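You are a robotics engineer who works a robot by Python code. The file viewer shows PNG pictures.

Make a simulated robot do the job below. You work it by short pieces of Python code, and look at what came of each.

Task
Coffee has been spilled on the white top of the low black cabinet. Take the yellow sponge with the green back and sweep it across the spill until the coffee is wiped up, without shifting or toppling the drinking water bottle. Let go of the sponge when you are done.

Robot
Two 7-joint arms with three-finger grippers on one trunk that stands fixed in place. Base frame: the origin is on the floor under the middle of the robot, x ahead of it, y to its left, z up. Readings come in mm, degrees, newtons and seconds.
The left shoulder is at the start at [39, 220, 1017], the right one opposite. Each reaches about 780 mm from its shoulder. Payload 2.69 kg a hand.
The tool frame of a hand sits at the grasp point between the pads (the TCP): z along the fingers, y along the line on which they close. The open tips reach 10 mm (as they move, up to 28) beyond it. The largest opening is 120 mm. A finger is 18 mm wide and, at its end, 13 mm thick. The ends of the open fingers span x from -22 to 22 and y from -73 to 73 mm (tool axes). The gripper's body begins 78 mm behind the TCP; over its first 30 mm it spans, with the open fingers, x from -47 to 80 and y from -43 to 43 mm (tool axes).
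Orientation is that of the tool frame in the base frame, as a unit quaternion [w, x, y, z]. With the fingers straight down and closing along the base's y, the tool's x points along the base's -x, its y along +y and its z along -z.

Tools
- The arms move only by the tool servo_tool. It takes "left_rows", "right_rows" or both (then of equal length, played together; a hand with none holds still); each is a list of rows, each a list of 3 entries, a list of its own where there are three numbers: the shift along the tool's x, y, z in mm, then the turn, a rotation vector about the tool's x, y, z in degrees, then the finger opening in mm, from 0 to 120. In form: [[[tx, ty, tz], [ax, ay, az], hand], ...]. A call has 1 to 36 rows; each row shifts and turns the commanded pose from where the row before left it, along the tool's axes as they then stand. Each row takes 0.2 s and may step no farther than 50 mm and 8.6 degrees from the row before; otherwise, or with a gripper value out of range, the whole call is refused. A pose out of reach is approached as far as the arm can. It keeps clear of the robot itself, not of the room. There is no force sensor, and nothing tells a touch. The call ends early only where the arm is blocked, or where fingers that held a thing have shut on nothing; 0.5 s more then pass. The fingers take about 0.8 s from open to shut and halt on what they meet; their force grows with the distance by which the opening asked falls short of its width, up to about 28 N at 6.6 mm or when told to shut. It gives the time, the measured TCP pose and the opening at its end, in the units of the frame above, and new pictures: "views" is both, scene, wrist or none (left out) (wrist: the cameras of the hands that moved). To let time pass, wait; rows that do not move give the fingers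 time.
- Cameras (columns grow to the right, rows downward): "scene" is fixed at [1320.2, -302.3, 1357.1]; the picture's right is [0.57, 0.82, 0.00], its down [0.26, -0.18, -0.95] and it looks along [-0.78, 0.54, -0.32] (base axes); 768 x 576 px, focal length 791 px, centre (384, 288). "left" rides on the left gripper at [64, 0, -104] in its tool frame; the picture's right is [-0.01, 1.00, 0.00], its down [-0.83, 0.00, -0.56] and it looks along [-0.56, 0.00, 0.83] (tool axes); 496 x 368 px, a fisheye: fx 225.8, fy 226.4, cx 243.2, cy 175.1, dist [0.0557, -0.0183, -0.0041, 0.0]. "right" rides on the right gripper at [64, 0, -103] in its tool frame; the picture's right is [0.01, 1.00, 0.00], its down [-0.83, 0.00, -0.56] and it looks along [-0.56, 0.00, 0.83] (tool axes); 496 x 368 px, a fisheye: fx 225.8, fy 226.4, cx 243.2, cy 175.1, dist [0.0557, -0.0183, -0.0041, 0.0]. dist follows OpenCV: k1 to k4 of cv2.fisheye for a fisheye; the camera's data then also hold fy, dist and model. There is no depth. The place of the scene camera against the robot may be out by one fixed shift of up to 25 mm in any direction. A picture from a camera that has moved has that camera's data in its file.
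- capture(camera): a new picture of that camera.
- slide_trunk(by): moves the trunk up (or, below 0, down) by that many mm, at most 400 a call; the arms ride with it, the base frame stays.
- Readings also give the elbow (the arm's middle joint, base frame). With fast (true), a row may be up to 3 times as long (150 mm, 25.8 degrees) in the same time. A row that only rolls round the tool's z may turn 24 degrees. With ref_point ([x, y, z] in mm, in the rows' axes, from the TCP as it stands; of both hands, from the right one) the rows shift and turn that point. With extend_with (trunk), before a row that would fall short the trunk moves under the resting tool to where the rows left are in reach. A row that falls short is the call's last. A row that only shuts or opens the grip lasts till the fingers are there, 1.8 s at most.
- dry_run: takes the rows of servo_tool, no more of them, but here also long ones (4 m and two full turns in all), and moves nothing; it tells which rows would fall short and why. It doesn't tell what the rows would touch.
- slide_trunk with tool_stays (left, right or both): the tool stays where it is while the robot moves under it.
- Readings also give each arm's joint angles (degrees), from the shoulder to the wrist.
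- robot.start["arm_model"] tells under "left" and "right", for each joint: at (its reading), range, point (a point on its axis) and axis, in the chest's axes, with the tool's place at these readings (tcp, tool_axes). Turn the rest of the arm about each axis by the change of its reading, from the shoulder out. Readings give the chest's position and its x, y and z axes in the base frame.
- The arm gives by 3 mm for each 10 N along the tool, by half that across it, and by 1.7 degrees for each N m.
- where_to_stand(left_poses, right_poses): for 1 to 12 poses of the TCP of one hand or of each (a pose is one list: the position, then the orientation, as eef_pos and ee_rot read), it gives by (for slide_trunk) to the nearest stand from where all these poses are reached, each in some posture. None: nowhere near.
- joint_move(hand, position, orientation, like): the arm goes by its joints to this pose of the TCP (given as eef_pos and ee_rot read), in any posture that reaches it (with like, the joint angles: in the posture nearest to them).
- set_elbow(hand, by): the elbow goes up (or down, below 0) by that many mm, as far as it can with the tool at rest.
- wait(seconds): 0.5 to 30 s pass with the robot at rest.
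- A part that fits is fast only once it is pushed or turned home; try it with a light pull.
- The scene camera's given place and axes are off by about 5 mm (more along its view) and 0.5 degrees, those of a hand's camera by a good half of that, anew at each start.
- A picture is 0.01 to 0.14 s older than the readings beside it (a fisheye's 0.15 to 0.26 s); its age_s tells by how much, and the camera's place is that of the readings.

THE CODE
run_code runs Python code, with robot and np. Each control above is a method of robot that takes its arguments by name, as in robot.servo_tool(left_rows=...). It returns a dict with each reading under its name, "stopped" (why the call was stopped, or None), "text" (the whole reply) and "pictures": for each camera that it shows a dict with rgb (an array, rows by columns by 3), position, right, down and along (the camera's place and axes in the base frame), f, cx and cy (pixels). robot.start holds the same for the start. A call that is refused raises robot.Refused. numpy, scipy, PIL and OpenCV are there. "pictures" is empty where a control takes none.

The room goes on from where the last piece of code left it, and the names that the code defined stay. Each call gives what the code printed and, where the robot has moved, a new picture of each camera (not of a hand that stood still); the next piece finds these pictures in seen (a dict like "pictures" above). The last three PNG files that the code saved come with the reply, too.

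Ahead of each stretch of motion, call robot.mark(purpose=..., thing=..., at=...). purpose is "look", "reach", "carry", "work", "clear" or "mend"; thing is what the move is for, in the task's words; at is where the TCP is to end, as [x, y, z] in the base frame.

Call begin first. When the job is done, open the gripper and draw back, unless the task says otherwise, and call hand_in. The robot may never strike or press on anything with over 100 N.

Request:
begin()

```text
The code runs in /workdir/runs/start0.
t: 0.0
left_eef_pos: [316.4, 394.4, 1038.7]
left_ee_rot: [0.001, -0.001, 1.0, 0.0]
left_finger_gap: 120.0
left_joint angles: [169.6, -18.6, -68.0, 99.2, 35.7, -85.9, -67.0]
left_elbow: [193.7, 152.2, 1255.2]
right_eef_pos: [342.2, 34.0, 1029.8]
right_ee_rot: [0.001, -0.001, 1.0, 0.0]
right_finger_gap: 120.2
right_joint angles: [168.4, 1.0, 63.4, 82.4, -29.3, -83.5, 62.8]
right_elbow: [205.9, -200.2, 1256.2]
trunk travel left (down, up): [-383.0, 55.0]
chest position: [19.9, 1.0, 1023.9]
chest axes: [[0.9352, 0.0004, -0.354], [-0.0004, 1.0, 0.0], [0.354, 0.0001, 0.9352]]
at 0 s; pictures: scene, right, left
```

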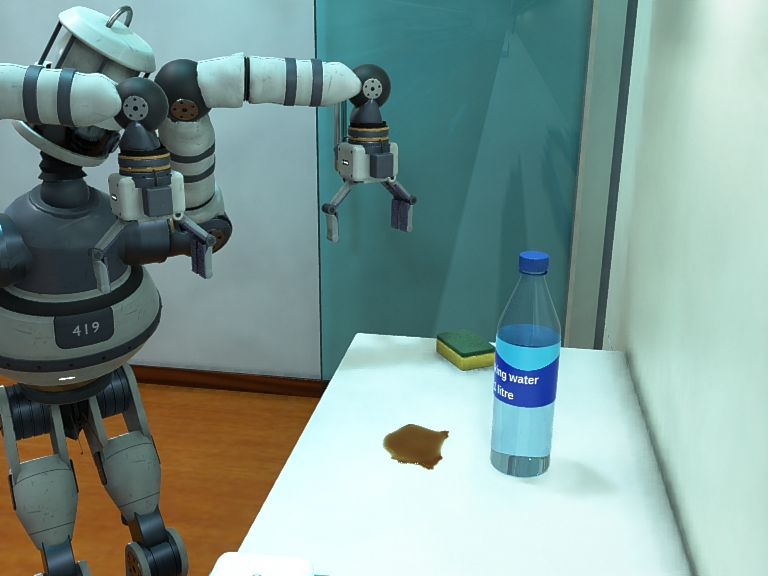

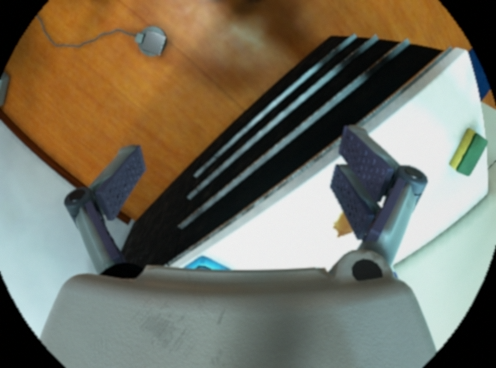

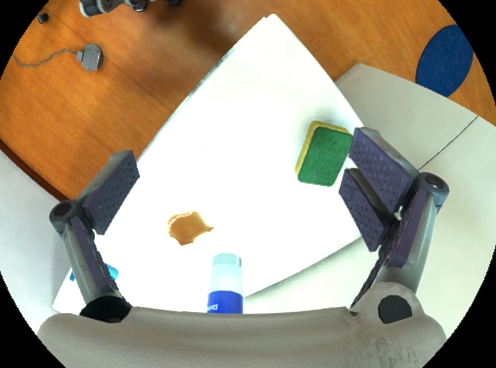

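```python
import cv2, json
from PIL import Image
S=robot.start
print(S.keys())
for k,p in S['pictures'].items():
    print(k,{a:(b if a!='rgb' else b.shape) for a,b in p.items()})
print(S['arm_model'])
P0=S['pictures']
def crop(p,box,s,name):
    im=Image.fromarray(p['rgb']).crop(box); im=im.resize((im.width*s,im.height*s),Image.BICUBIC); im.save(name)
crop(P0['scene'],(340,230,660,500),4,'a.png')
crop(P0['left'],(130,0,400,330),4,'b.png')
crop(P0['right'],(300,30,496,260),5,'c.png')
```

```text
dict_keys(['stopped', 'text', 't', 'left_eef_pos', 'left_ee_rot', 'left_finger_gap', 'left_joint angles', 'left_elbow', 'right_eef_pos', 'right_ee_rot', 'right_finger_gap', 'right_joint angles', 'right_elbow', 'trunk travel left (down, up)', 'chest position', 'chest axes', 'pictures', 'arm_model'])
scene {'position': array([1320.2, -302.3, 1357.1]), 'right': array([0.5734, 0.8193, 0.    ]), 'down': array([ 0.261 , -0.1826, -0.9479]), 'along': array([-0.7766,  0.5435, -0.3185]), 'f': 791.3, 'cx': 384.0, 'cy': 288.0, 'age_s': 0.054, 'rgb': (576, 768, 3)}
right {'position': array([ 276.8,   34.6, 1133.5]), 'right': array([-5.9e-03,  1.0e+00,  9.0e-04]), 'down': array([0.8289, 0.0045, 0.5594]), 'along': array([ 0.5594,  0.004 , -0.8289]), 'f': 225.8, 'cx': 243.2, 'cy': 175.1, 'fy': 226.4, 'dist': array([ 0.0557, -0.0183, -0.0041,  0.    ]), 'model': 'fisheye', 'age_s': 0.196, 'rgb': (368, 496, 3)}
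left {'position': array([ 250.5,  394.9, 1143.8]), 'right': array([ 2.5e-03,  1.0e+00, -3.0e-04]), 'down': array([ 0.8312, -0.0019,  0.556 ]), 'along': array([ 0.556 , -0.0016, -0.8312]), 'f': 225.8, 'cx': 243.2, 'cy': 175.1, 'fy': 226.4, 'dist': array([ 0.0557, -0.0183, -0.0041,  0.    ]), 'model': 'fisheye', 'age_s': 0.204, 'rgb': (368, 496, 3)}
{'left': {'at': [169.6, -18.64, -68.03, 99.15, 35.67, -85.94, -66.96], 'range': [[-66.0, 170.0], [-23.0, 147.0], [-147.0, 147.0], [2.0, 144.0], [-164.0, 164.0], [-115.0, 115.0], [-172.0, 172.0]], 'point': [[20.0, 154.2, 0.0], [20.0, 220.2, 0.0], [35.0, 192.3, 81.4], [81.8, 152.0, 277.7], [121.9, 226.0, 311.1], [193.0, 393.9, 324.4], [212.5, 394.0, 272.9]], 'axis': [[0.0, -1.0, 0.0], [-0.9836, 0.0, 0.1806], [-0.1711, 0.3196, -0.932], [-0.8905, 0.3545, 0.2851], [-0.3889, -0.9184, -0.0729], [0.8611, -0.3905, 0.3257], [-0.3543, -0.0012, 0.9351]], 'slides': [False, False, False, False, False, False, False], 'tcp': [271.1, 394.2, 118.3], 'tool_axes': [[-0.9351, -0.0009, -0.3543], [-0.0013, 1.0, 0.0008], [0.3543, 0.0012, -0.9351]]}, 'right': {'at': [168.44, 1.03, 63.36, 82.41, -29.33, -83.46, 62.77], 'range': [[-66.0, 170.0], [-23.0, 147.0], [-147.0, 147.0], [2.0, 144.0], [-164.0, 164.0], [-115.0, 115.0], [-172.0, 172.0]], 'point': [[20.0, -154.2, 0.0], [20.0, -220.2, 0.0], [37.5, -221.8, 85.6], [90.9, -200.2, 283.2], [134.8, -128.0, 315.7], [219.8, 33.5, 325.9], [239.5, 33.5, 274.6]], 'axis': [[0.0, -1.0, 0.0], [0.9797, 0.0, -0.2003], [0.2003, -0.018, 0.9796], [-0.8741, 0.4483, 0.187], [0.465, 0.8835, 0.0559], [0.8307, -0.4573, 0.3174], [0.3569, 0.0001, -0.9341]], 'slides': [False, False, False, False, False, False, False], 'tcp': [298.5, 33.5, 120.1], 'tool_axes': [[-0.9341, -0.0002, -0.3569], [-0.0002, 1.0, 0.0], [0.3569, 0.0001, -0.9341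]]}}
at 0 s; pictures: a.png, b.png, c.png
```

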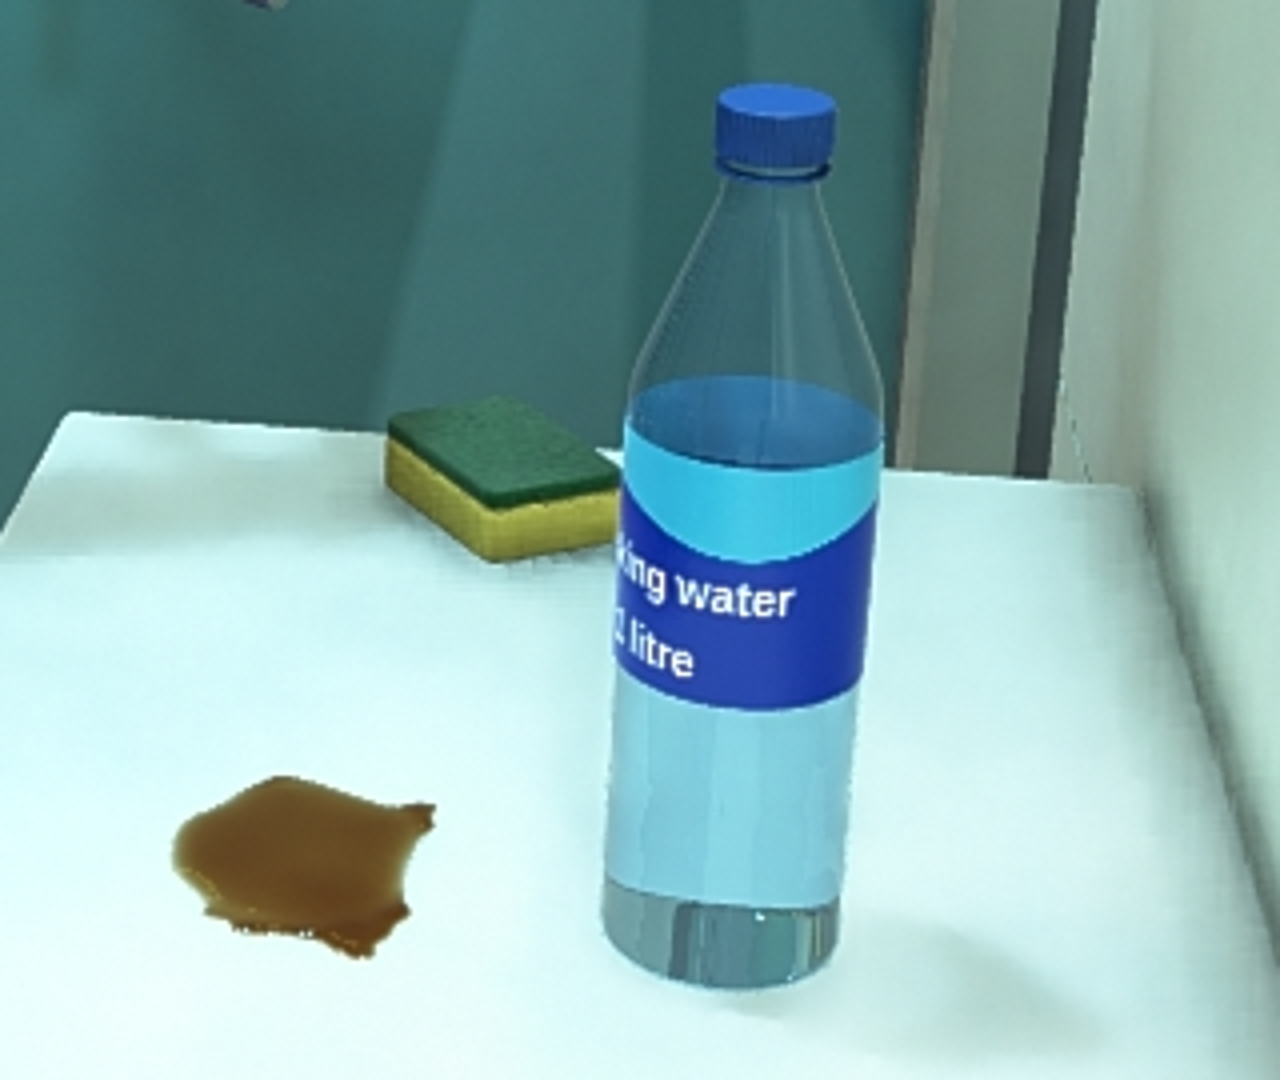

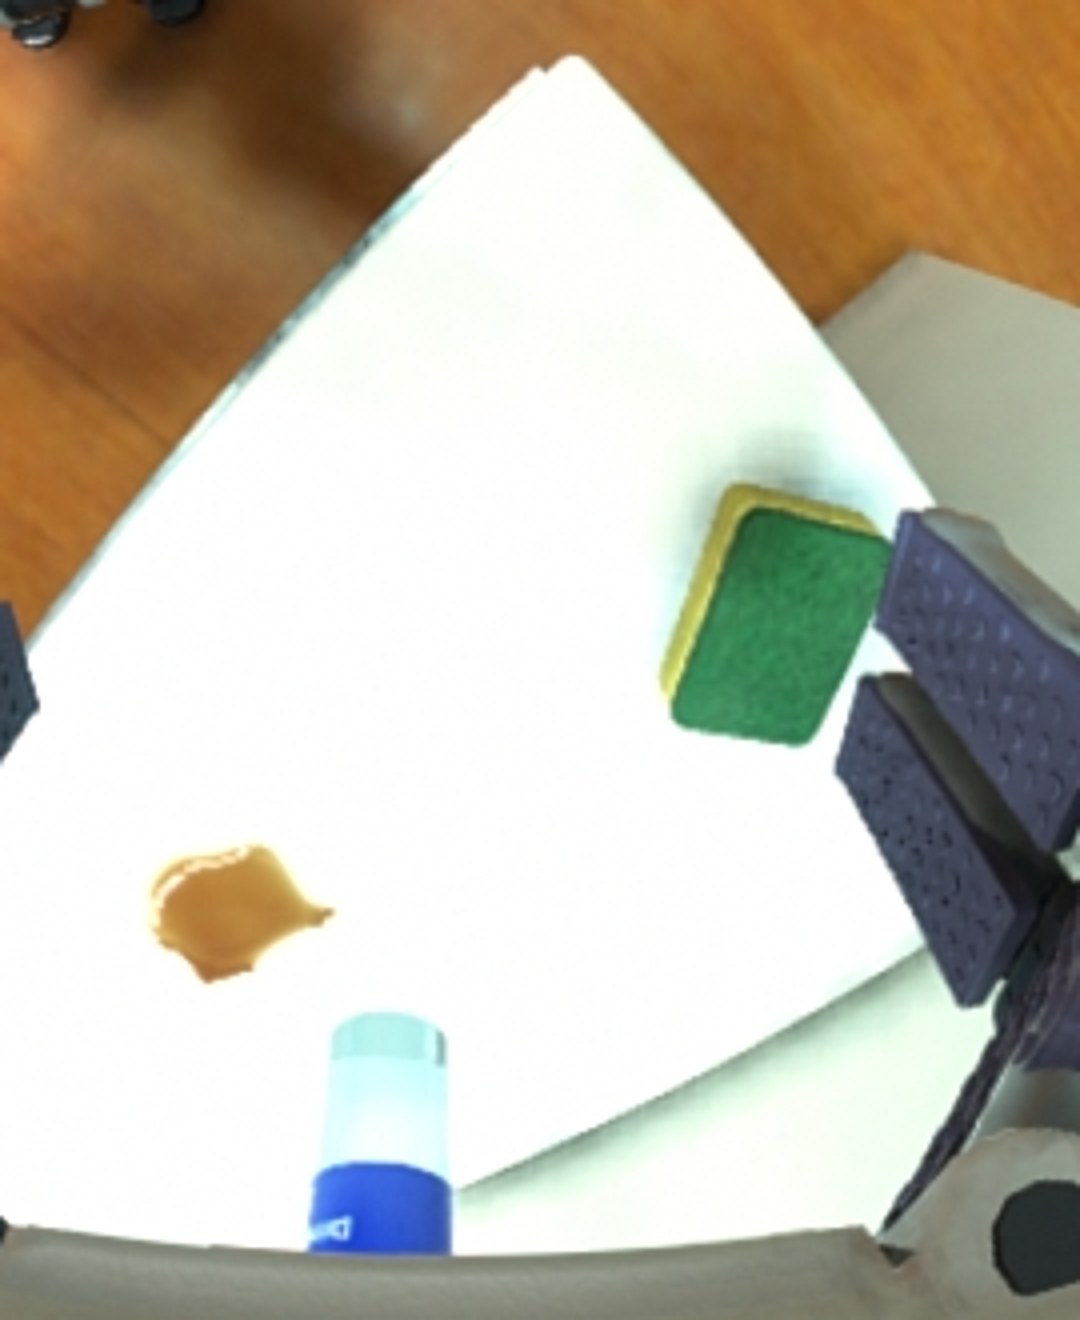

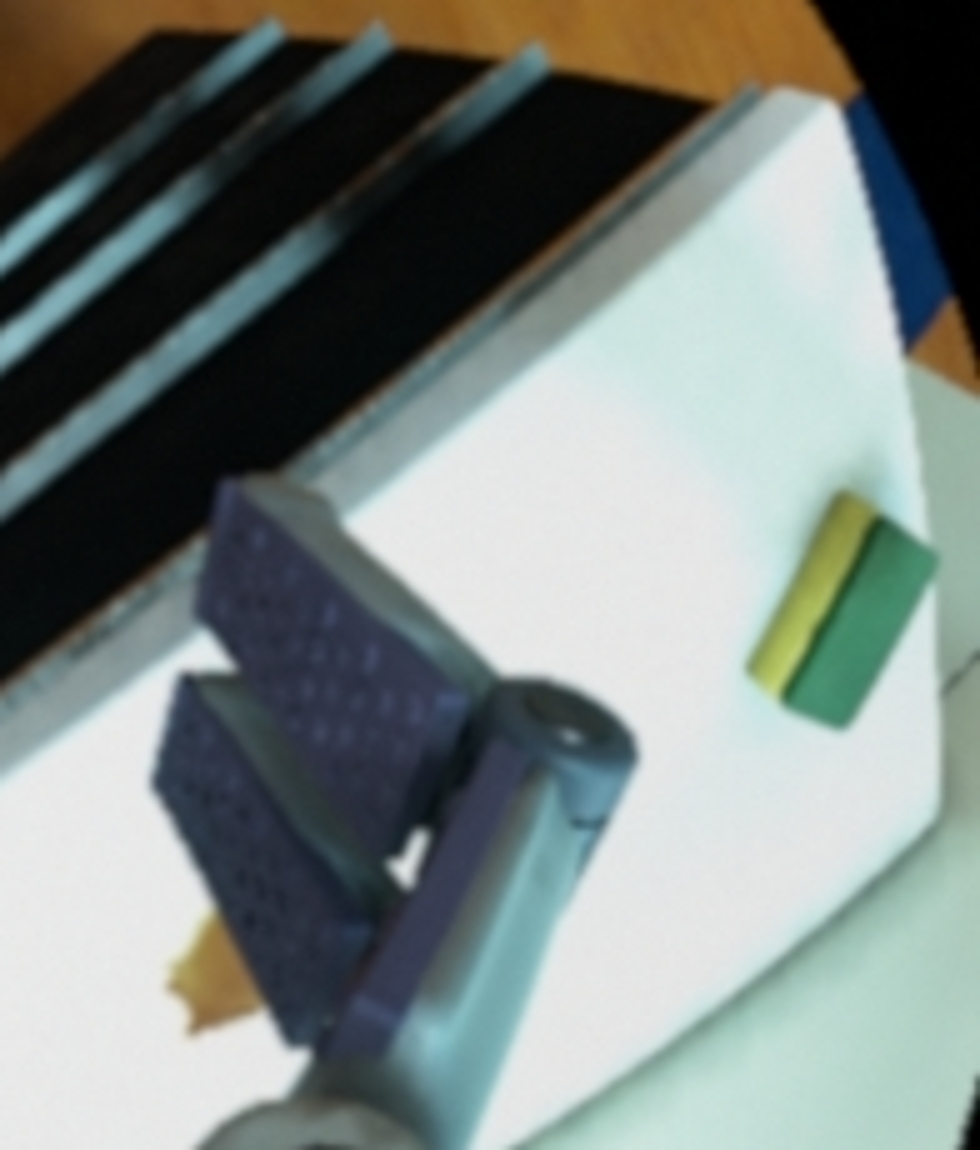

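```python
from scipy.spatial.transform import Rotation as Rot
def ray(p,uv):
    u,v=uv
    if p.get('model')=='fisheye':
        K=np.array([[p['f'],0,p['cx']],[0,p['fy'],p['cy']],[0,0,1.]])
        xd=np.array([(u-p['cx'])/p['f'],(v-p['cy'])/p['fy']]); td=np.linalg.norm(xd); k=p['dist']; t=td
        for i in range(30):
            t-= (t*(1+k[0]*t**2+k[1]*t**4+k[2]*t**6+k[3]*t**8)-td)/(1+3*k[0]*t**2+5*k[1]*t**4+7*k[2]*t**6)
        d=np.r_[xd/max(td,1e-9)*np.sin(t),np.cos(t)]
    else:
        d=np.array([(u-p['cx'])/p['f'],(v-p['cy'])/p['f'],1])
    w=d[0]*p['right']+d[1]*p['down']+d[2]*p['along']
    return np.array(p['position'],float),w/np.linalg.norm(w)
def proj(p,X):
    d=np.array(X,float)-p['position']; c=np.array([d@p['right'],d@p['down'],d@p['along']])
    if p.get('model')=='fisheye':
        r=np.hypot(c[0],c[1]); t=np.arctan2(r,c[2]); k=p['dist']; td=t*(1+k[0]*t**2+k[1]*t**4+k[2]*t**6)
        return np.array([p['cx']+p['f']*td*c[0]/r,p['cy']+p['fy']*td*c[1]/r])
    return np.array([p['cx']+p['f']*c[0]/c[2],p['cy']+p['f']*c[1]/c[2]])
def tri(*obs):
    A=np.zeros((3,3));b=np.zeros(3);rs=[]
    for p,uv in obs:
        o,d=ray(p,uv);M=np.eye(3)-np.outer(d,d);A+=M;b+=M@o;rs.append((o,M))
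    X=np.linalg.solve(A,b)
    return X.round(1),[round(float(np.linalg.norm(M@(X-o))),1) for o,M in rs]
def onz(p,uv,z):
    o,d=ray(p,uv);return o+d*(z-o[2])/d[2]
sc=lambda x,y:(P0['scene'],(340+x/4-.5+.125,230+y/4-.5+.125))
lf=lambda x,y:(P0['left'],(130+x/4-.375,y/4-.375))
rt=lambda x,y:(P0['right'],(300+x/5-.4,30+y/5-.4))
pts={'corner':[sc(68,411),lf(575,52),rt(835,100)],
'spill tip':[sc(436,810),lf(334,912)],
'spill tip2':[sc(366,957),lf(209,982),rt(190,1034)],
'spill tip3':[sc(410,912),lf(254,968)],
'spill tip4':[sc(205,912),lf(160,945),rt(167,986)],
'sp top near':[sc(492,496),lf(668,725),rt(785,705)],
'sp top A':[sc(386,414),lf(748,505),rt(885,518)],
'sp top B':[sc(505,394),lf(897,540),rt(940,553)],
'sp top C':[sc(630,470),lf(808,748),rt(845,732)],
'sp bot A':[sc(386,482),lf(730,482),rt(843,488)],
'back corner':[sc(1140,487),rt(940,815)],
}
for k,v in pts.items():
    print(k,tri(*v), tri(*v[1:]) if len(v)==3 else '', tri(*v[:2]) if len(v)==3 else '')
```

```text
corner (array([214.8, 423.6, 826.9]), [10.3, 9.7, 7.8]) (array([216.1, 435.2, 813.6]), [3.8, 3.8]) (array([209.2, 425.8, 827.1]), [8.9, 8.9])
spill tip (array([585. , 327.6, 827.8]), [6.6, 6.6])  
spill tip2 (array([647.1, 248.2, 826.5]), [6.1, 8.3, 3.0]) (array([659.3, 251.8, 818.2]), [2.7, 2.7]) (array([646. , 250. , 827.7]), [7.1, 7.1])
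spill tip3 (array([632. , 278.6, 827.5]), [6.8, 6.8])  
spill tip4 (array([606.9, 223.3, 832.5]), [12.9, 14.6, 2.3]) (array([625.1, 230.1, 819.9]), [3.4, 3.4]) (array([605.5, 225.1, 833.1]), [13.7, 13.7])
sp top near (array([448.2, 468.6, 858.8]), [6.9, 9.3, 5.4]) (array([458.9, 481.5, 846.4]), [1.7, 1.7]) (array([444.9, 470.6, 861.2]), [7.5, 7.5])
sp top A (array([359.6, 485.8, 859.4]), [7.2, 9.1, 7.5]) (array([367.6, 501.4, 843.5]), [1.6, 1.6]) (array([354.9, 488.2, 861.9]), [6.8, 6.8])
sp top B (array([369.3, 543.5, 860. ]), [7.3, 10.2, 7.9]) (array([379.2, 566.1, 841. ]), [0.9, 0.9]) (array([364.7, 545.7, 862.5]), [7.5, 7.5])
sp top C (array([460.7, 529.5, 859.1]), [5.8, 9.2, 7.0]) (array([473.9, 547.2, 843.5]), [1.4, 1.4]) (array([456.8, 531.7, 861.9]), [6.4, 6.4])
sp bot A (array([360.6, 487.3, 830.4]), [8.3, 9.5, 5.6]) (array([367.8, 502. , 816.4]), [0.8, 0.8]) (array([356.8, 489.2, 831.6]), [8.2, 8.2])
back corner (array([540.8, 740.5, 827.4]), [0.9, 0.9])
at 0 s; pictures: none, as the robot has not moved
```

```python
def pose(r,h='left'):
    q=r[h+'_ee_rot'];return np.array(r[h+'_eef_pos'],float),Rot.from_quat([q[1],q[2],q[3],q[0]])
def overlay(p,box,s,name,P3=[],lines=[]):
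    im=Image.fromarray(p['rgb']).crop(box); im=np.array(im.resize((im.width*s,im.height*s),Image.BICUBIC))
    f=lambda X:tuple(int(round(a)) for a in (proj(p,X)+.5-np.array(box[:2]))*s-.5)
    for X in P3: cv2.circle(im,f(X),3,(255,0,0),-1)
    for L in lines:
        for a,b in zip(L[:-1],L[1:]): cv2.line(im,f(a),f(b),(255,0,255),1)
    Image.fromarray(im).save(name)
for h,box,n in (('left',(305,150,435,260),'a.png'),('right',(80,190,230,310),'b.png')):
    t,R=pose(S,h)
    L=[t+R.apply(v) for v in [(0,0,0),(22,60,10),(-22,60,10),(22,73,10),(-22,73,10),(9,-60,10),(-9,-60,10),(9,-73,10),(-9,-73,10)]]
    overlay(P0['scene'],box,8,n,L)
t,R=pose(S,'left')
overlay(P0['left'],(0,0,496,368),3,'c.png',[t+R.apply(v) for v in [(0,0,0),(22,60,10),(-22,60,10),(22,73,10),(-22,73,10),(9,-60,10),(-9,-60,10),(9,-73,10),(-9,-73,10)]])
```

```text
at 0 s; pictures: a.png, b.png, c.png
```

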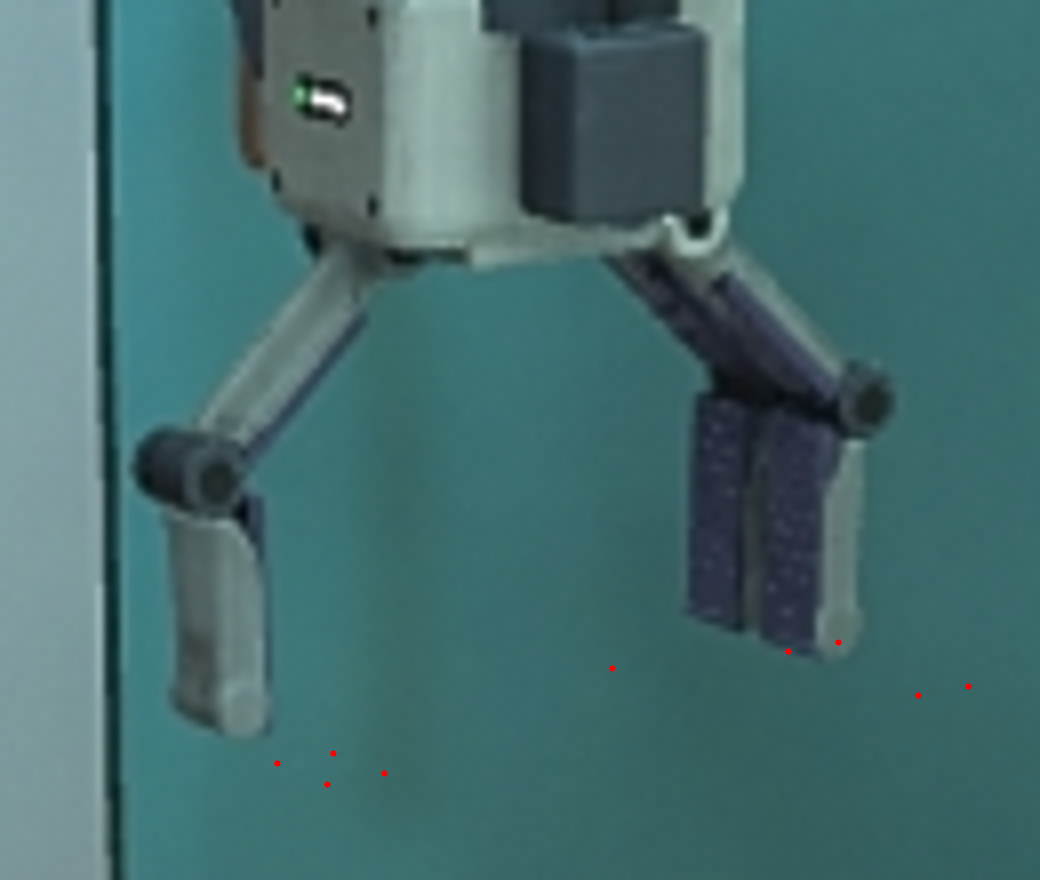

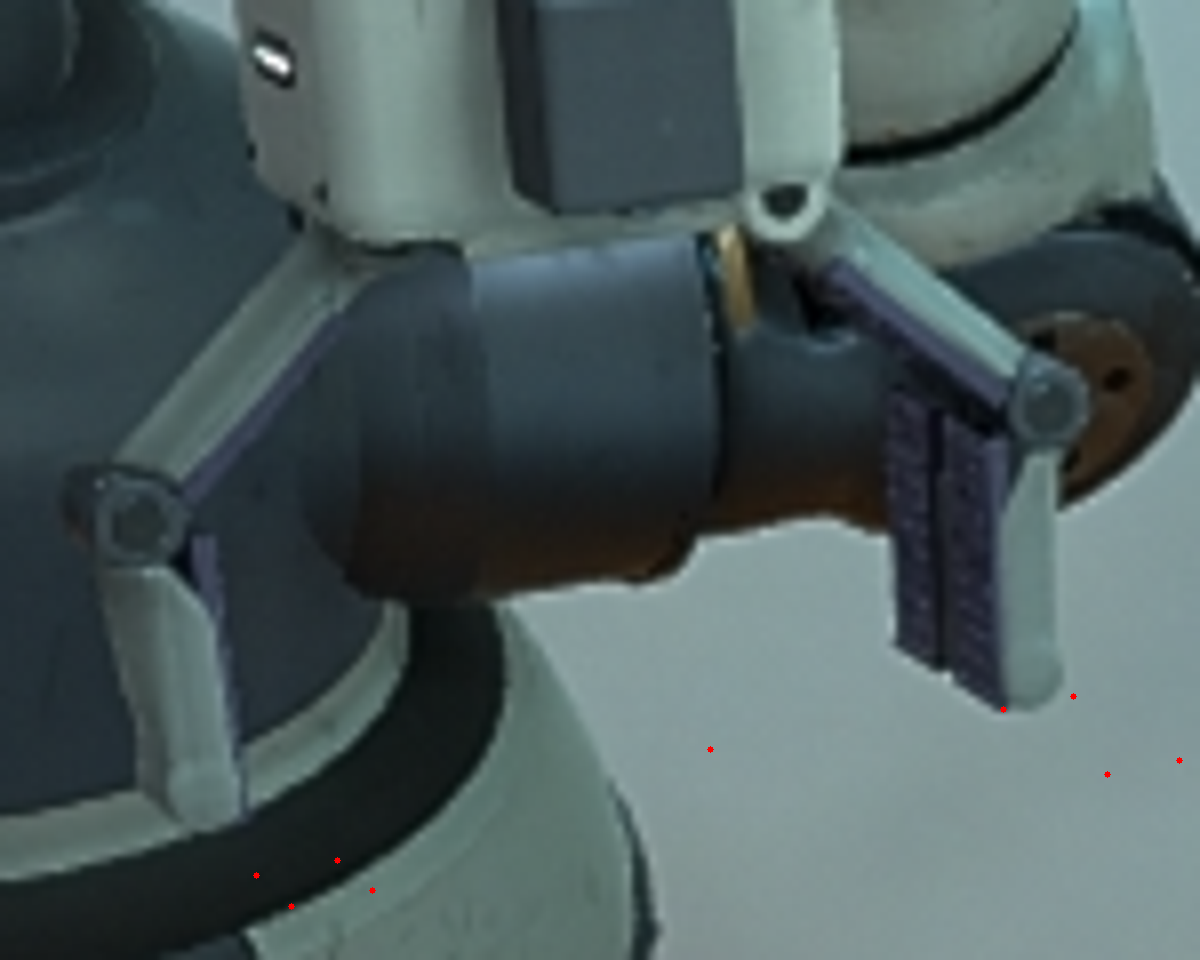

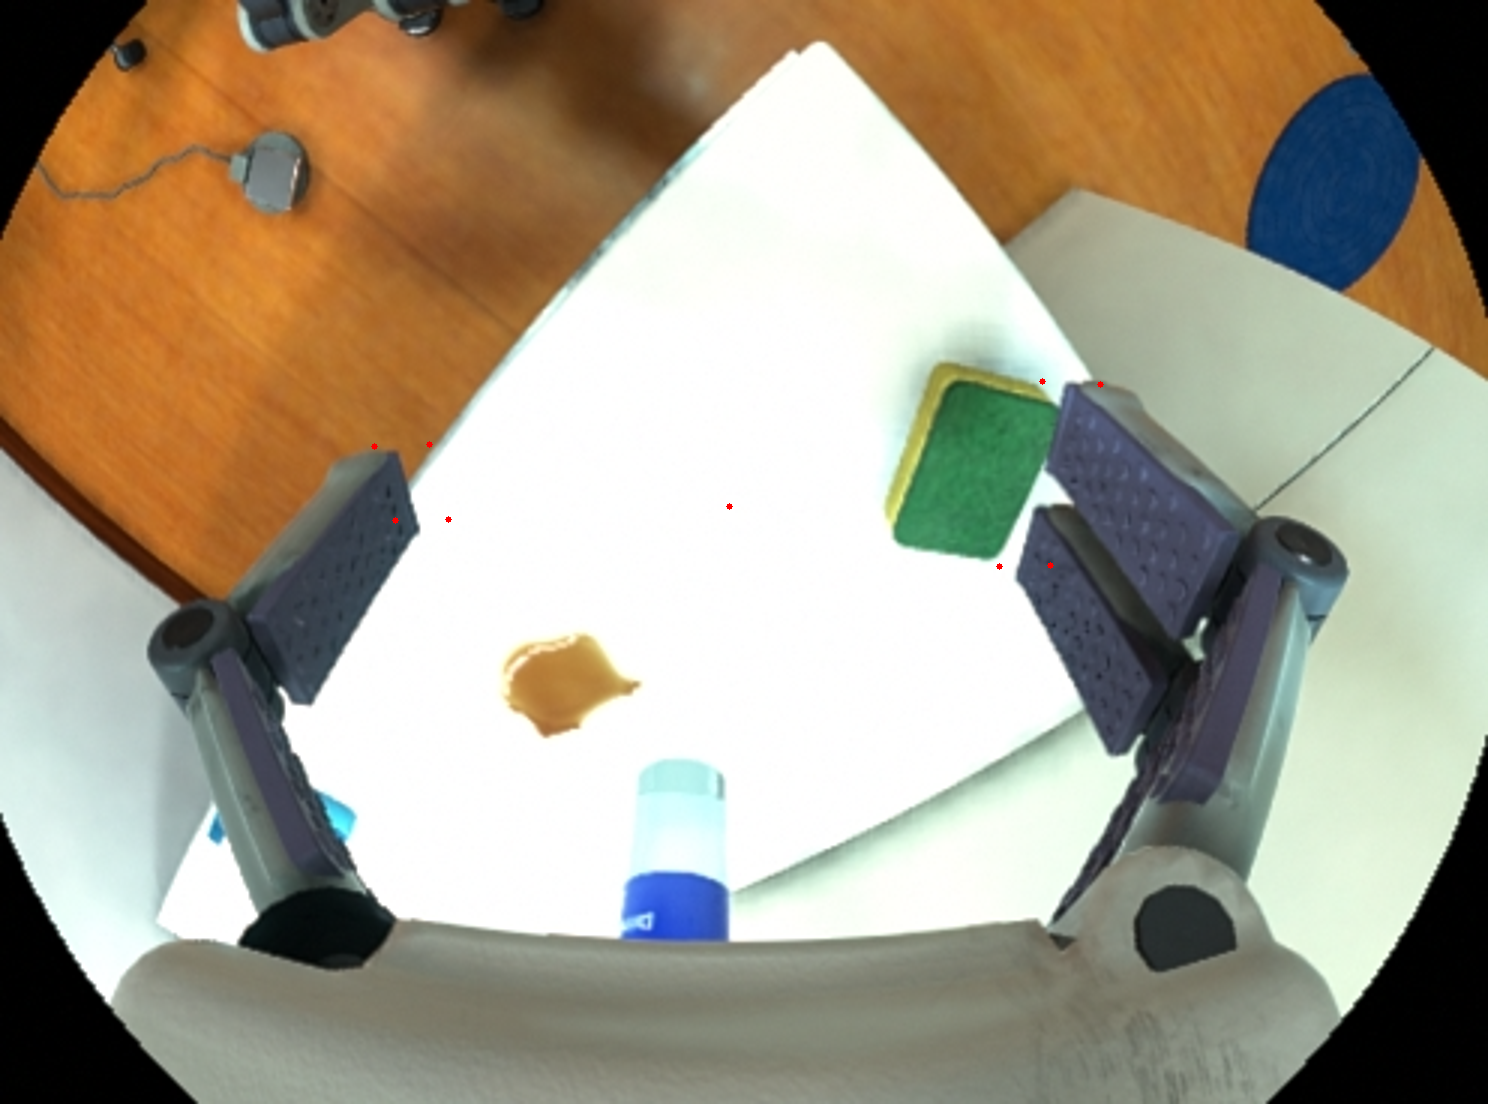

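```python
def grid(p,box,s,name,step=10):
    im=Image.fromarray(p['rgb']).crop(box); im=np.array(im.resize((im.width*s,im.height*s),Image.BICUBIC))
    Image.fromarray(im).save(name)
grid(P0['left'],(40,110,460,260),4,'a.png')
grid(P0['right'],(40,110,460,260),4,'b.png')
grid(P0['scene'],(425,320,505,380),14,'c.png')
```

```text
at 0 s; pictures: a.png, b.png, c.png
```

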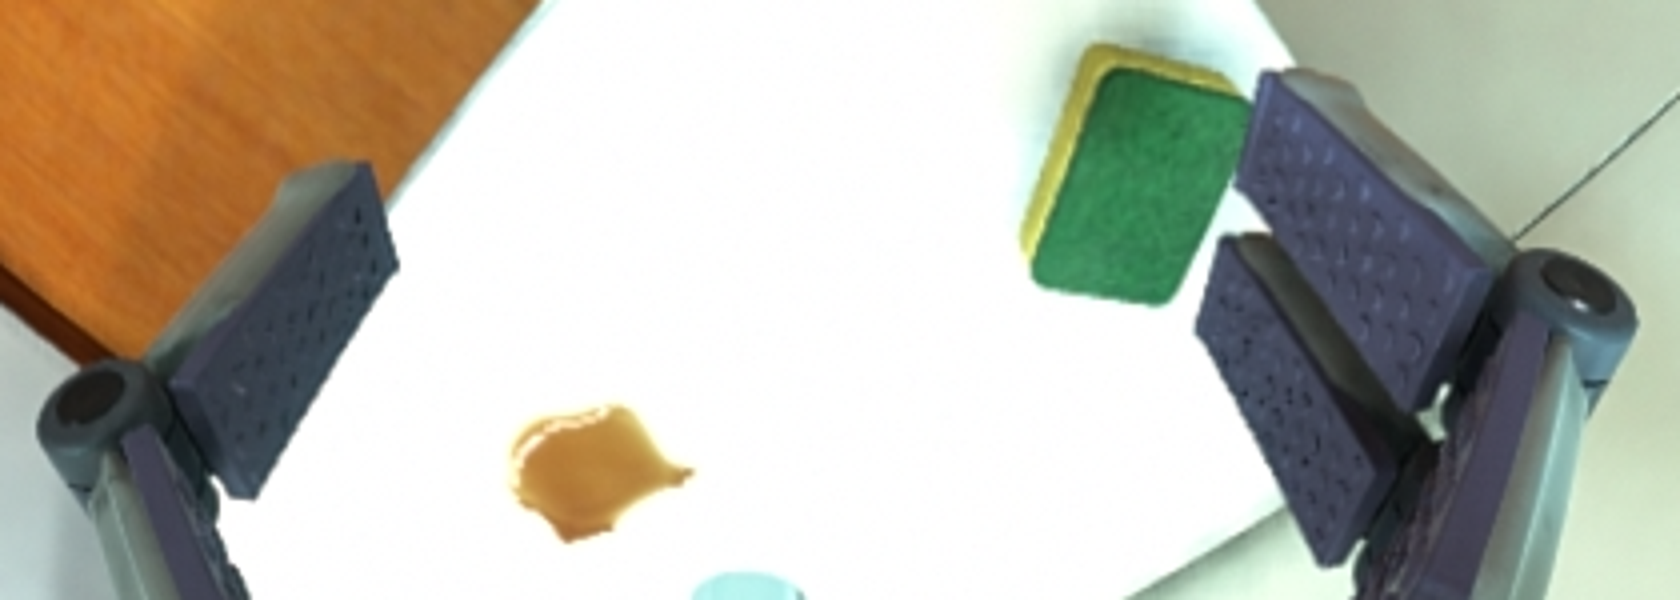

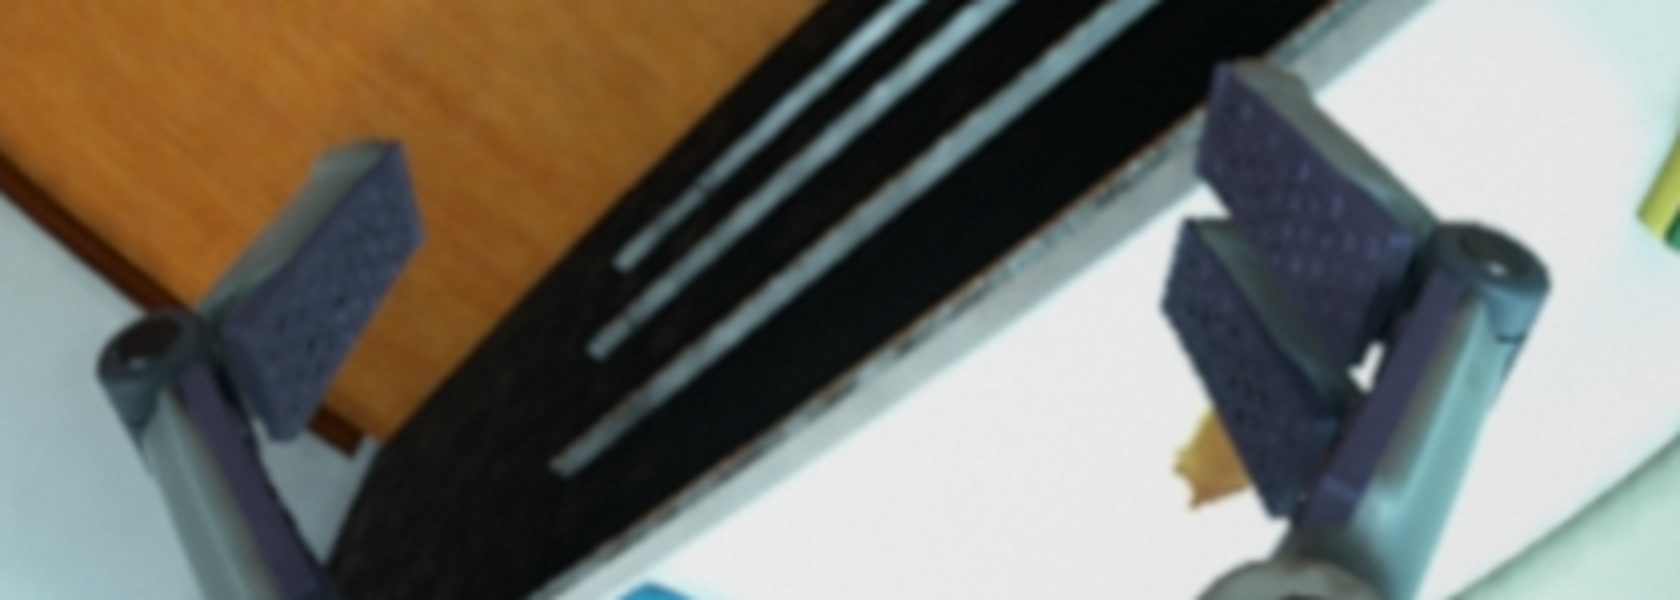

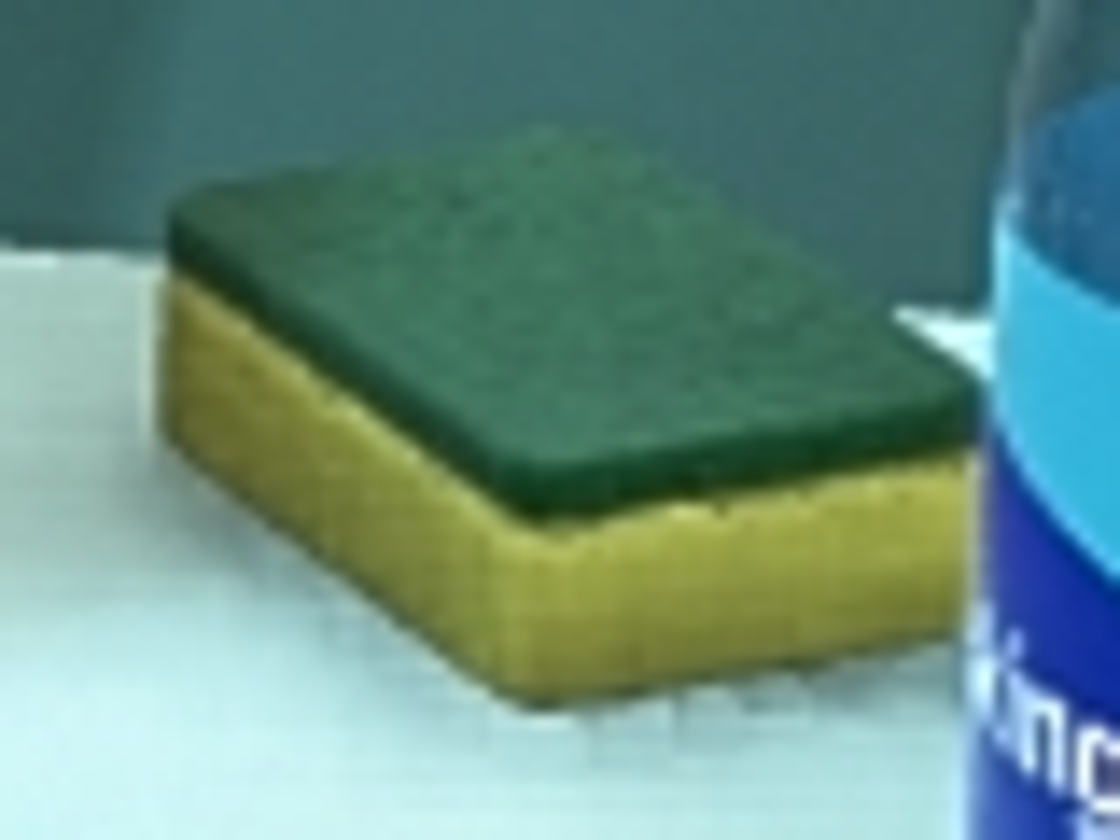

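```python
from scipy.optimize import least_squares
def pix(box,s,x,y): return (box[0]+(x+.5)/s-.5,box[1]+(y+.5)/s-.5)
def corr(p,c):
    q=dict(p);A=np.c_[p['right'],p['down'],p['along']]
    q['position']=p['position']+A@c[:3]
    B=A@Rot.from_rotvec(np.radians(c[3:6])).as_matrix()
    q['right'],q['down'],q['along']=B.T
    return q
fn={'s+':(9,-60,10),'s-':(-9,-60,10),'d++':(22,60,10),'d+':(4,60,10),'d-':(-4,60,10),'d--':(-22,60,10)}
fobs=[]
for k,uv in {'s+':(371,163),'s-':(399,266),'d++':(1260,72),'d+':(1235,184),'d-':(1221,238),'d--':(1195,329)}.items(): fobs.append(('left',P0['left'],'left',k,pix((40,110),4,*uv)))
for k,uv in {'s+':(401,142),'s-':(424,241),'d++':(1215,65),'d+':(1197,170),'d-':(1184,220),'d--':(1161,305)}.items(): fobs.append(('right',P0['right'],'right',k,pix((40,110),4,*uv)))
for k,uv in {'d++':(688,613),'d--':(816,657),'s-':(270,730)}.items(): fobs.append(('scene',P0['scene'],'left',k,pix((305,150),8,*uv)))
for k,uv in {'d++':(895,646),'d--':(1000,708),'s-':(247,815)}.items(): fobs.append(('scene',P0['scene'],'right',k,pix((80,190),8,*uv)))
cname=lambda p:[k for k in P0 if P0[k] is p][0]
OB={k:[(cname(p),p,uv) for p,uv in v] for k,v in pts.items() if k not in('spill tip4',)}
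flat=['corner','spill tip','spill tip2','spill tip3','sp bot A','back corner']
tops=['sp top near','sp top A','sp top B','sp top C']
def solve(OB,flat,tops,verbose=True):
    keys=list(OB)
    def unpack(x):
        return {'scene':x[0:6],'left':x[6:12],'right':x[12:18]},x[18:21],x[21],x[22],dict(zip(keys,x[23:].reshape(-1,3)))
    def res(x):
        C,fo,zt,zs,X=unpack(x);r=[]
        r+=list(C['scene']/[14,14,16,.4,.4,.4])
        for h in('left','right'): r+=list(C[h]/[2,2,6,.25,.25,.25])
        r+=list(fo/[.5,1,1.5])
        for c,p,h,k,uv in fobs:
            t,R=pose(S,h);v=np.array(fn[k],float);v=v+fo*[1,np.sign(v[1]),1]
            r+=list((proj(corr(p,C[c]),t+R.apply(v))-uv)/(1.0))
        for k in keys:
            for c,p,uv in OB[k]: r+=list((proj(corr(p,C[c]),X[k])-uv)/(0.6 if 'spill' in k else 1.0))
            if k in flat:r.append((X[k][2]-zt)/.5)
            if k in tops:r.append((X[k][2]-zs)/.5)
        return np.array(r)
    x0=np.r_[np.zeros(21),820,850,np.ravel([tri(*[(p,uv) for c,p,uv in OB[k]])[0] for k in keys])]
    s=least_squares(res,x0,loss='soft_l1')
    C,fo,zt,zs,X=unpack(s.x)
    sd=np.sqrt(np.diag(np.linalg.inv(s.jac.T@s.jac)))
    if verbose:
        print({k:v.round(2) for k,v in C.items()},fo.round(1),'zt',zt,'zs',zs,'sd',sd[21:23],'rms',np.sqrt(np.mean(s.fun**2)),np.abs(s.fun).max())
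        for k in keys:print(k,X[k].round(1))
    return C,zt,zs,X
C,zt,zs,X=solve(OB,flat,tops)
```

```text
{'scene': array([10.35, 15.18, -2.45,  0.29,  0.48, -0.16]), 'left': array([ 0.61, -2.63,  8.92, -0.33,  0.18,  0.08]), 'right': array([ 1.2 ,  1.36, -3.95, -0.06, -0.01, -0.07])} [-0.   1.1 -0.3] zt 818.232045519508 zs 849.9707907494338 sd [2.05979058 2.0860979 ] rms 0.48578045419494115 1.4860082115988078
corner [218.6 435.1 818.2]
spill tip [598.6 334.4 818.2]
spill tip2 [659.4 255.6 818.2]
spill tip3 [645.7 284.6 818.2]
sp top near [457.  480.4 850. ]
sp top A [365.8 498.5 850. ]
sp top B [375.9 558.  850. ]
sp top C [469.8 542.7 850. ]
sp bot A [367.5 500.6 818.4]
back corner [550.3 766.5 818.2]
at 0 s; pictures: none, as the robot has not moved
```

```python
def projv(p,X):
    d=X-p['position']; c=np.stack([d@p['right'],d@p['down'],d@p['along']],-1)
    if p.get('model')=='fisheye':
        r=np.hypot(c[...,0],c[...,1])+1e-9; t=np.arctan2(r,c[...,2]); k=p['dist']; td=t*(1+k[0]*t**2+k[1]*t**4+k[2]*t**6)
        return p['cx']+p['f']*td*c[...,0]/r,p['cy']+p['fy']*td*c[...,1]/r
    return p['cx']+p['f']*c[...,0]/c[...,2],p['cy']+p['f']*c[...,1]/c[...,2]
def topmap(p,z,xr,yr,s=2,g=50,draw=True):
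    xs=np.arange(xr[0],xr[1],1/s);ys=np.arange(yr[1],yr[0],-1/s)
    XX,YY=np.meshgrid(xs,ys);u,v=projv(p,np.stack([XX,YY,np.full_like(XX,z)],-1))
    im=cv2.remap(p['rgb'],u.astype('f4'),v.astype('f4'),cv2.INTER_CUBIC)
    if draw:
        for x in range(-(-xr[0]//g)*g,xr[1],g):
            c=int((x-xr[0])*s);cv2.line(im,(c,0),(c,im.shape[0]),(255,120,120),1);cv2.putText(im,str(x),(c+2,12),0,.45,(255,0,0),1)
        for y in range(-(-yr[0]//g)*g,yr[1],g):
            c=int((yr[1]-y)*s);cv2.line(im,(0,c),(im.shape[1],c),(255,120,120),1);cv2.putText(im,str(y),(2,c-2),0,.45,(255,0,0),1)
    return im
cs=corr(P0['scene'],C['scene']);cl=corr(P0['left'],C['left']);cr=corr(P0['right'],C['right'])
Image.fromarray(topmap(cs,zt,(200,950),(-50,700),1.5)).save('a.png')
Image.fromarray(topmap(cl,zt,(200,950),(-50,700),1.5)).save('b.png')
Image.fromarray(np.hstack([topmap(c,zs,(340,500),(440,600),3.5,20) for c in (cs,cl,cr)])).save('c.png')
# bottle
for uv in [(490.7,459),(550,462),(520,476.5)]: print(onz(cs,uv,zt))
print(tri((cs,(520,461)),(cl,(227,263))))
o,d=ray(cs,(534,255));
for z in (1060,1080,1100,1120): print(onz(cs,(534,255),z))
```

```text
[684.14866296 333.37254247 818.23204552]
[732.84104866 390.36426934 818.23204552]
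[735.62750581 334.59818605 818.23204552]
(array([715.8, 355.6, 824.1]), [1.6, 1.6])
[ 632.24218038  442.36819365 1060.        ]
[ 681.60890624  390.14211493 1080.        ]
[ 730.9756321  337.9160362 1100.       ]
[ 780.34235796  285.68995748 1120.        ]
at 0 s; pictures: a.png, b.png, c.png
```

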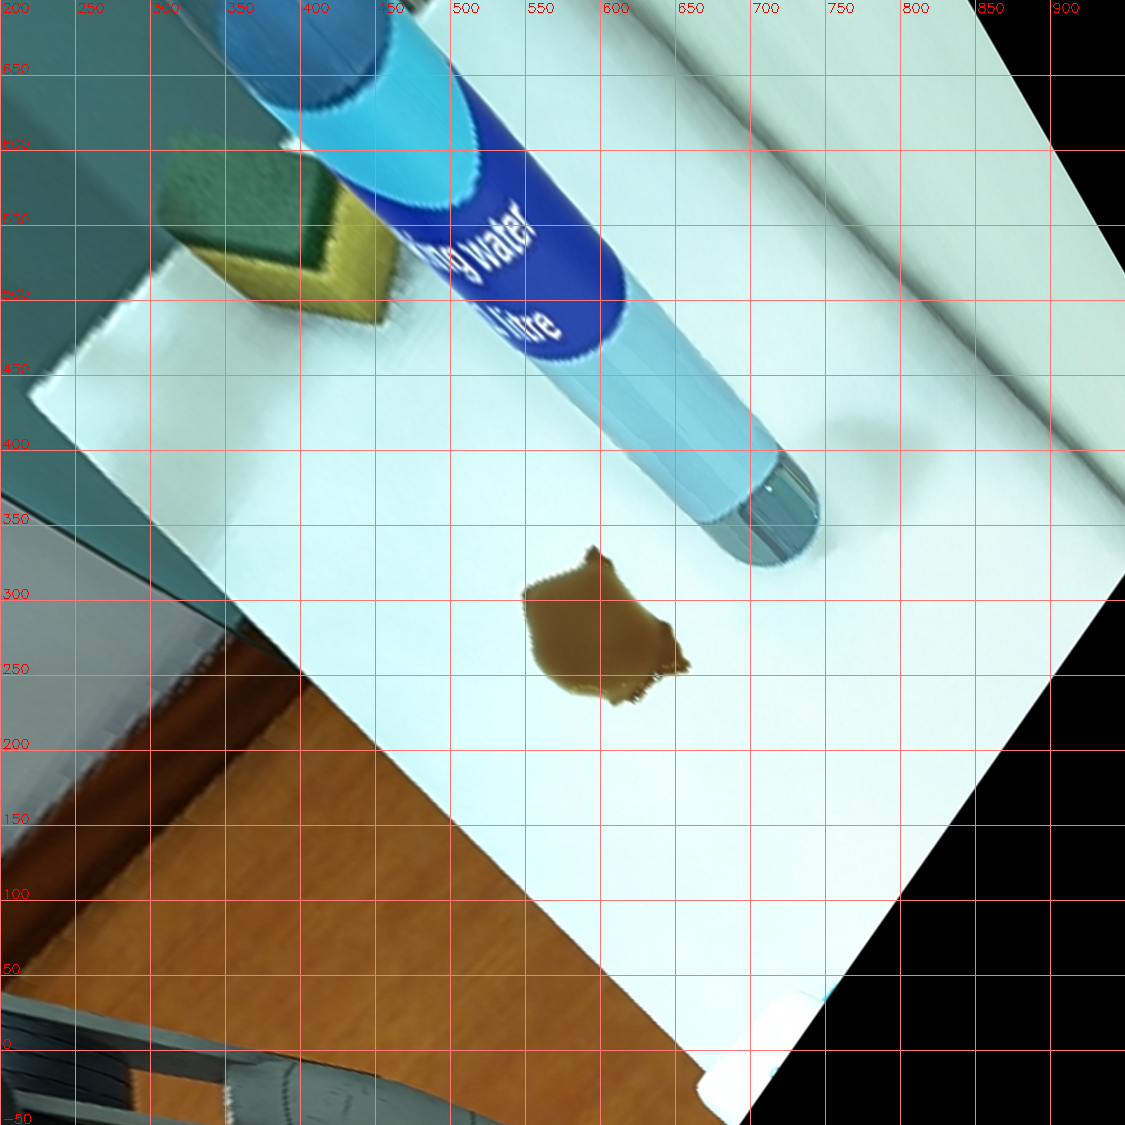

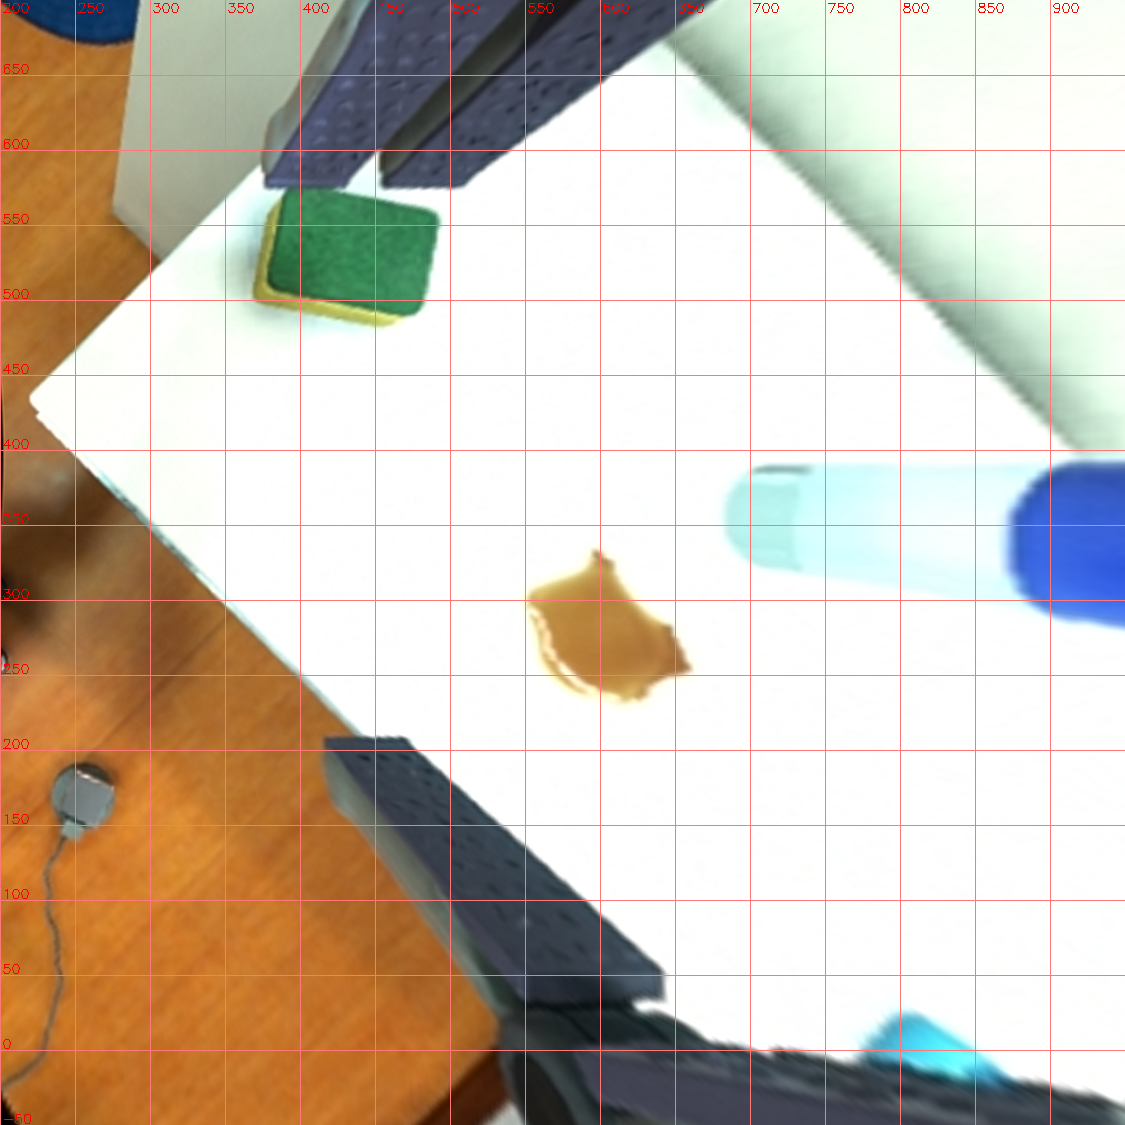

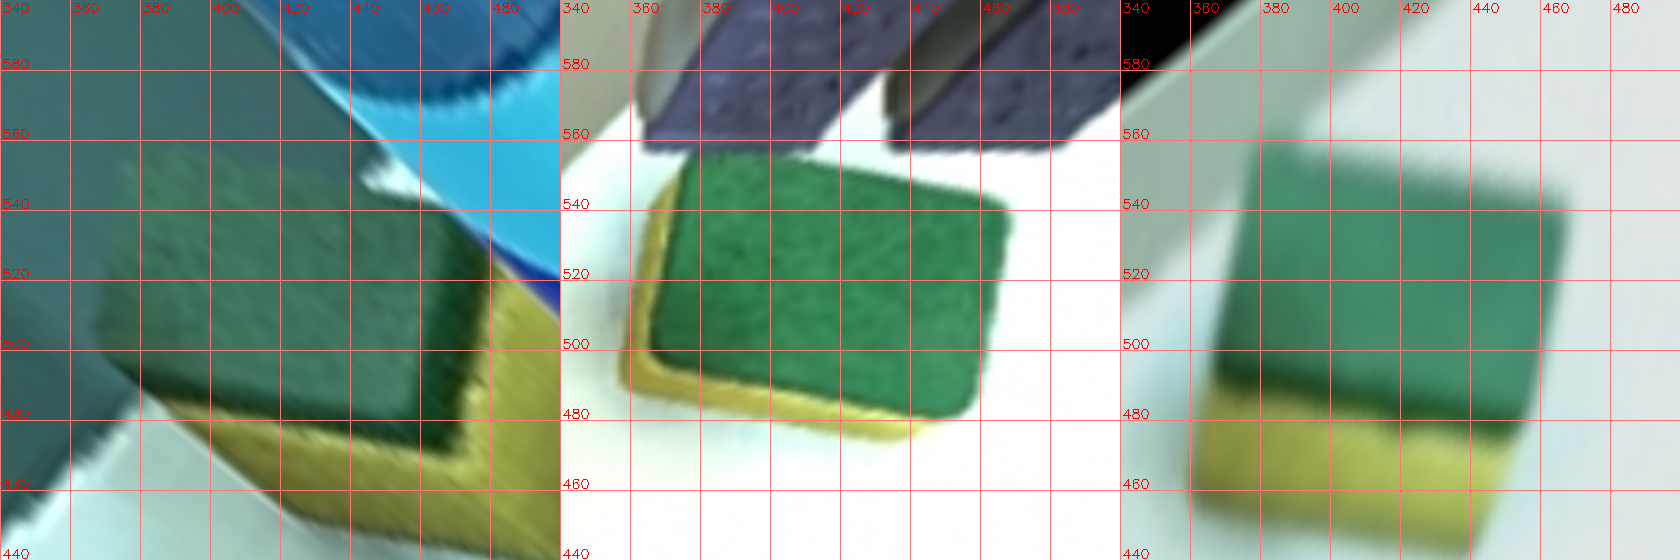

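```python
Rdown=Rot.from_matrix(np.diag([-1.,1,-1]))
def ori(yaw,lean=0): # lean>0: fingers point ahead (away from robot)
    return Rot.from_euler('z',yaw,degrees=True)*Rot.from_euler('y',-lean,degrees=True)*Rdown
def wq(R): q=R.as_quat();return [float(q[3]),*map(float,q[:3])]
print(ori(0,20).apply([0,0,1]))
U=np.array([1,-1,0])/2**.5;V=np.array([1,1,0])/2**.5;O=np.array([600,280,0.])
uv=lambda u,v,z:O+u*U+v*V+[0,0,z]
for yaw in (-45,-11,20,45):
  for lean in (0,10,20):
    ps=[[417,520,850]+wq(ori(-11,lean))]+[list(map(float,uv(u,v,848)))+wq(ori(yaw,lean)) for u,v in[(-90,-20),(-90,15),(70,15),(70,-20)]]
    r=robot.where_to_stand(left_poses=ps);print(yaw,lean,r['text'])
```

```text
[ 0.34202014  0.         -0.93969262]
-45 0 by: None
-45 10 by: None
-45 20 by: None
-11 0 by: None
-11 10 by: None
-11 20 by: None
20 0 by: None
20 10 by: None
20 20 by: None
45 0 by: None
45 10 by: None
45 20 by: None
at 0 s; pictures: scene
```

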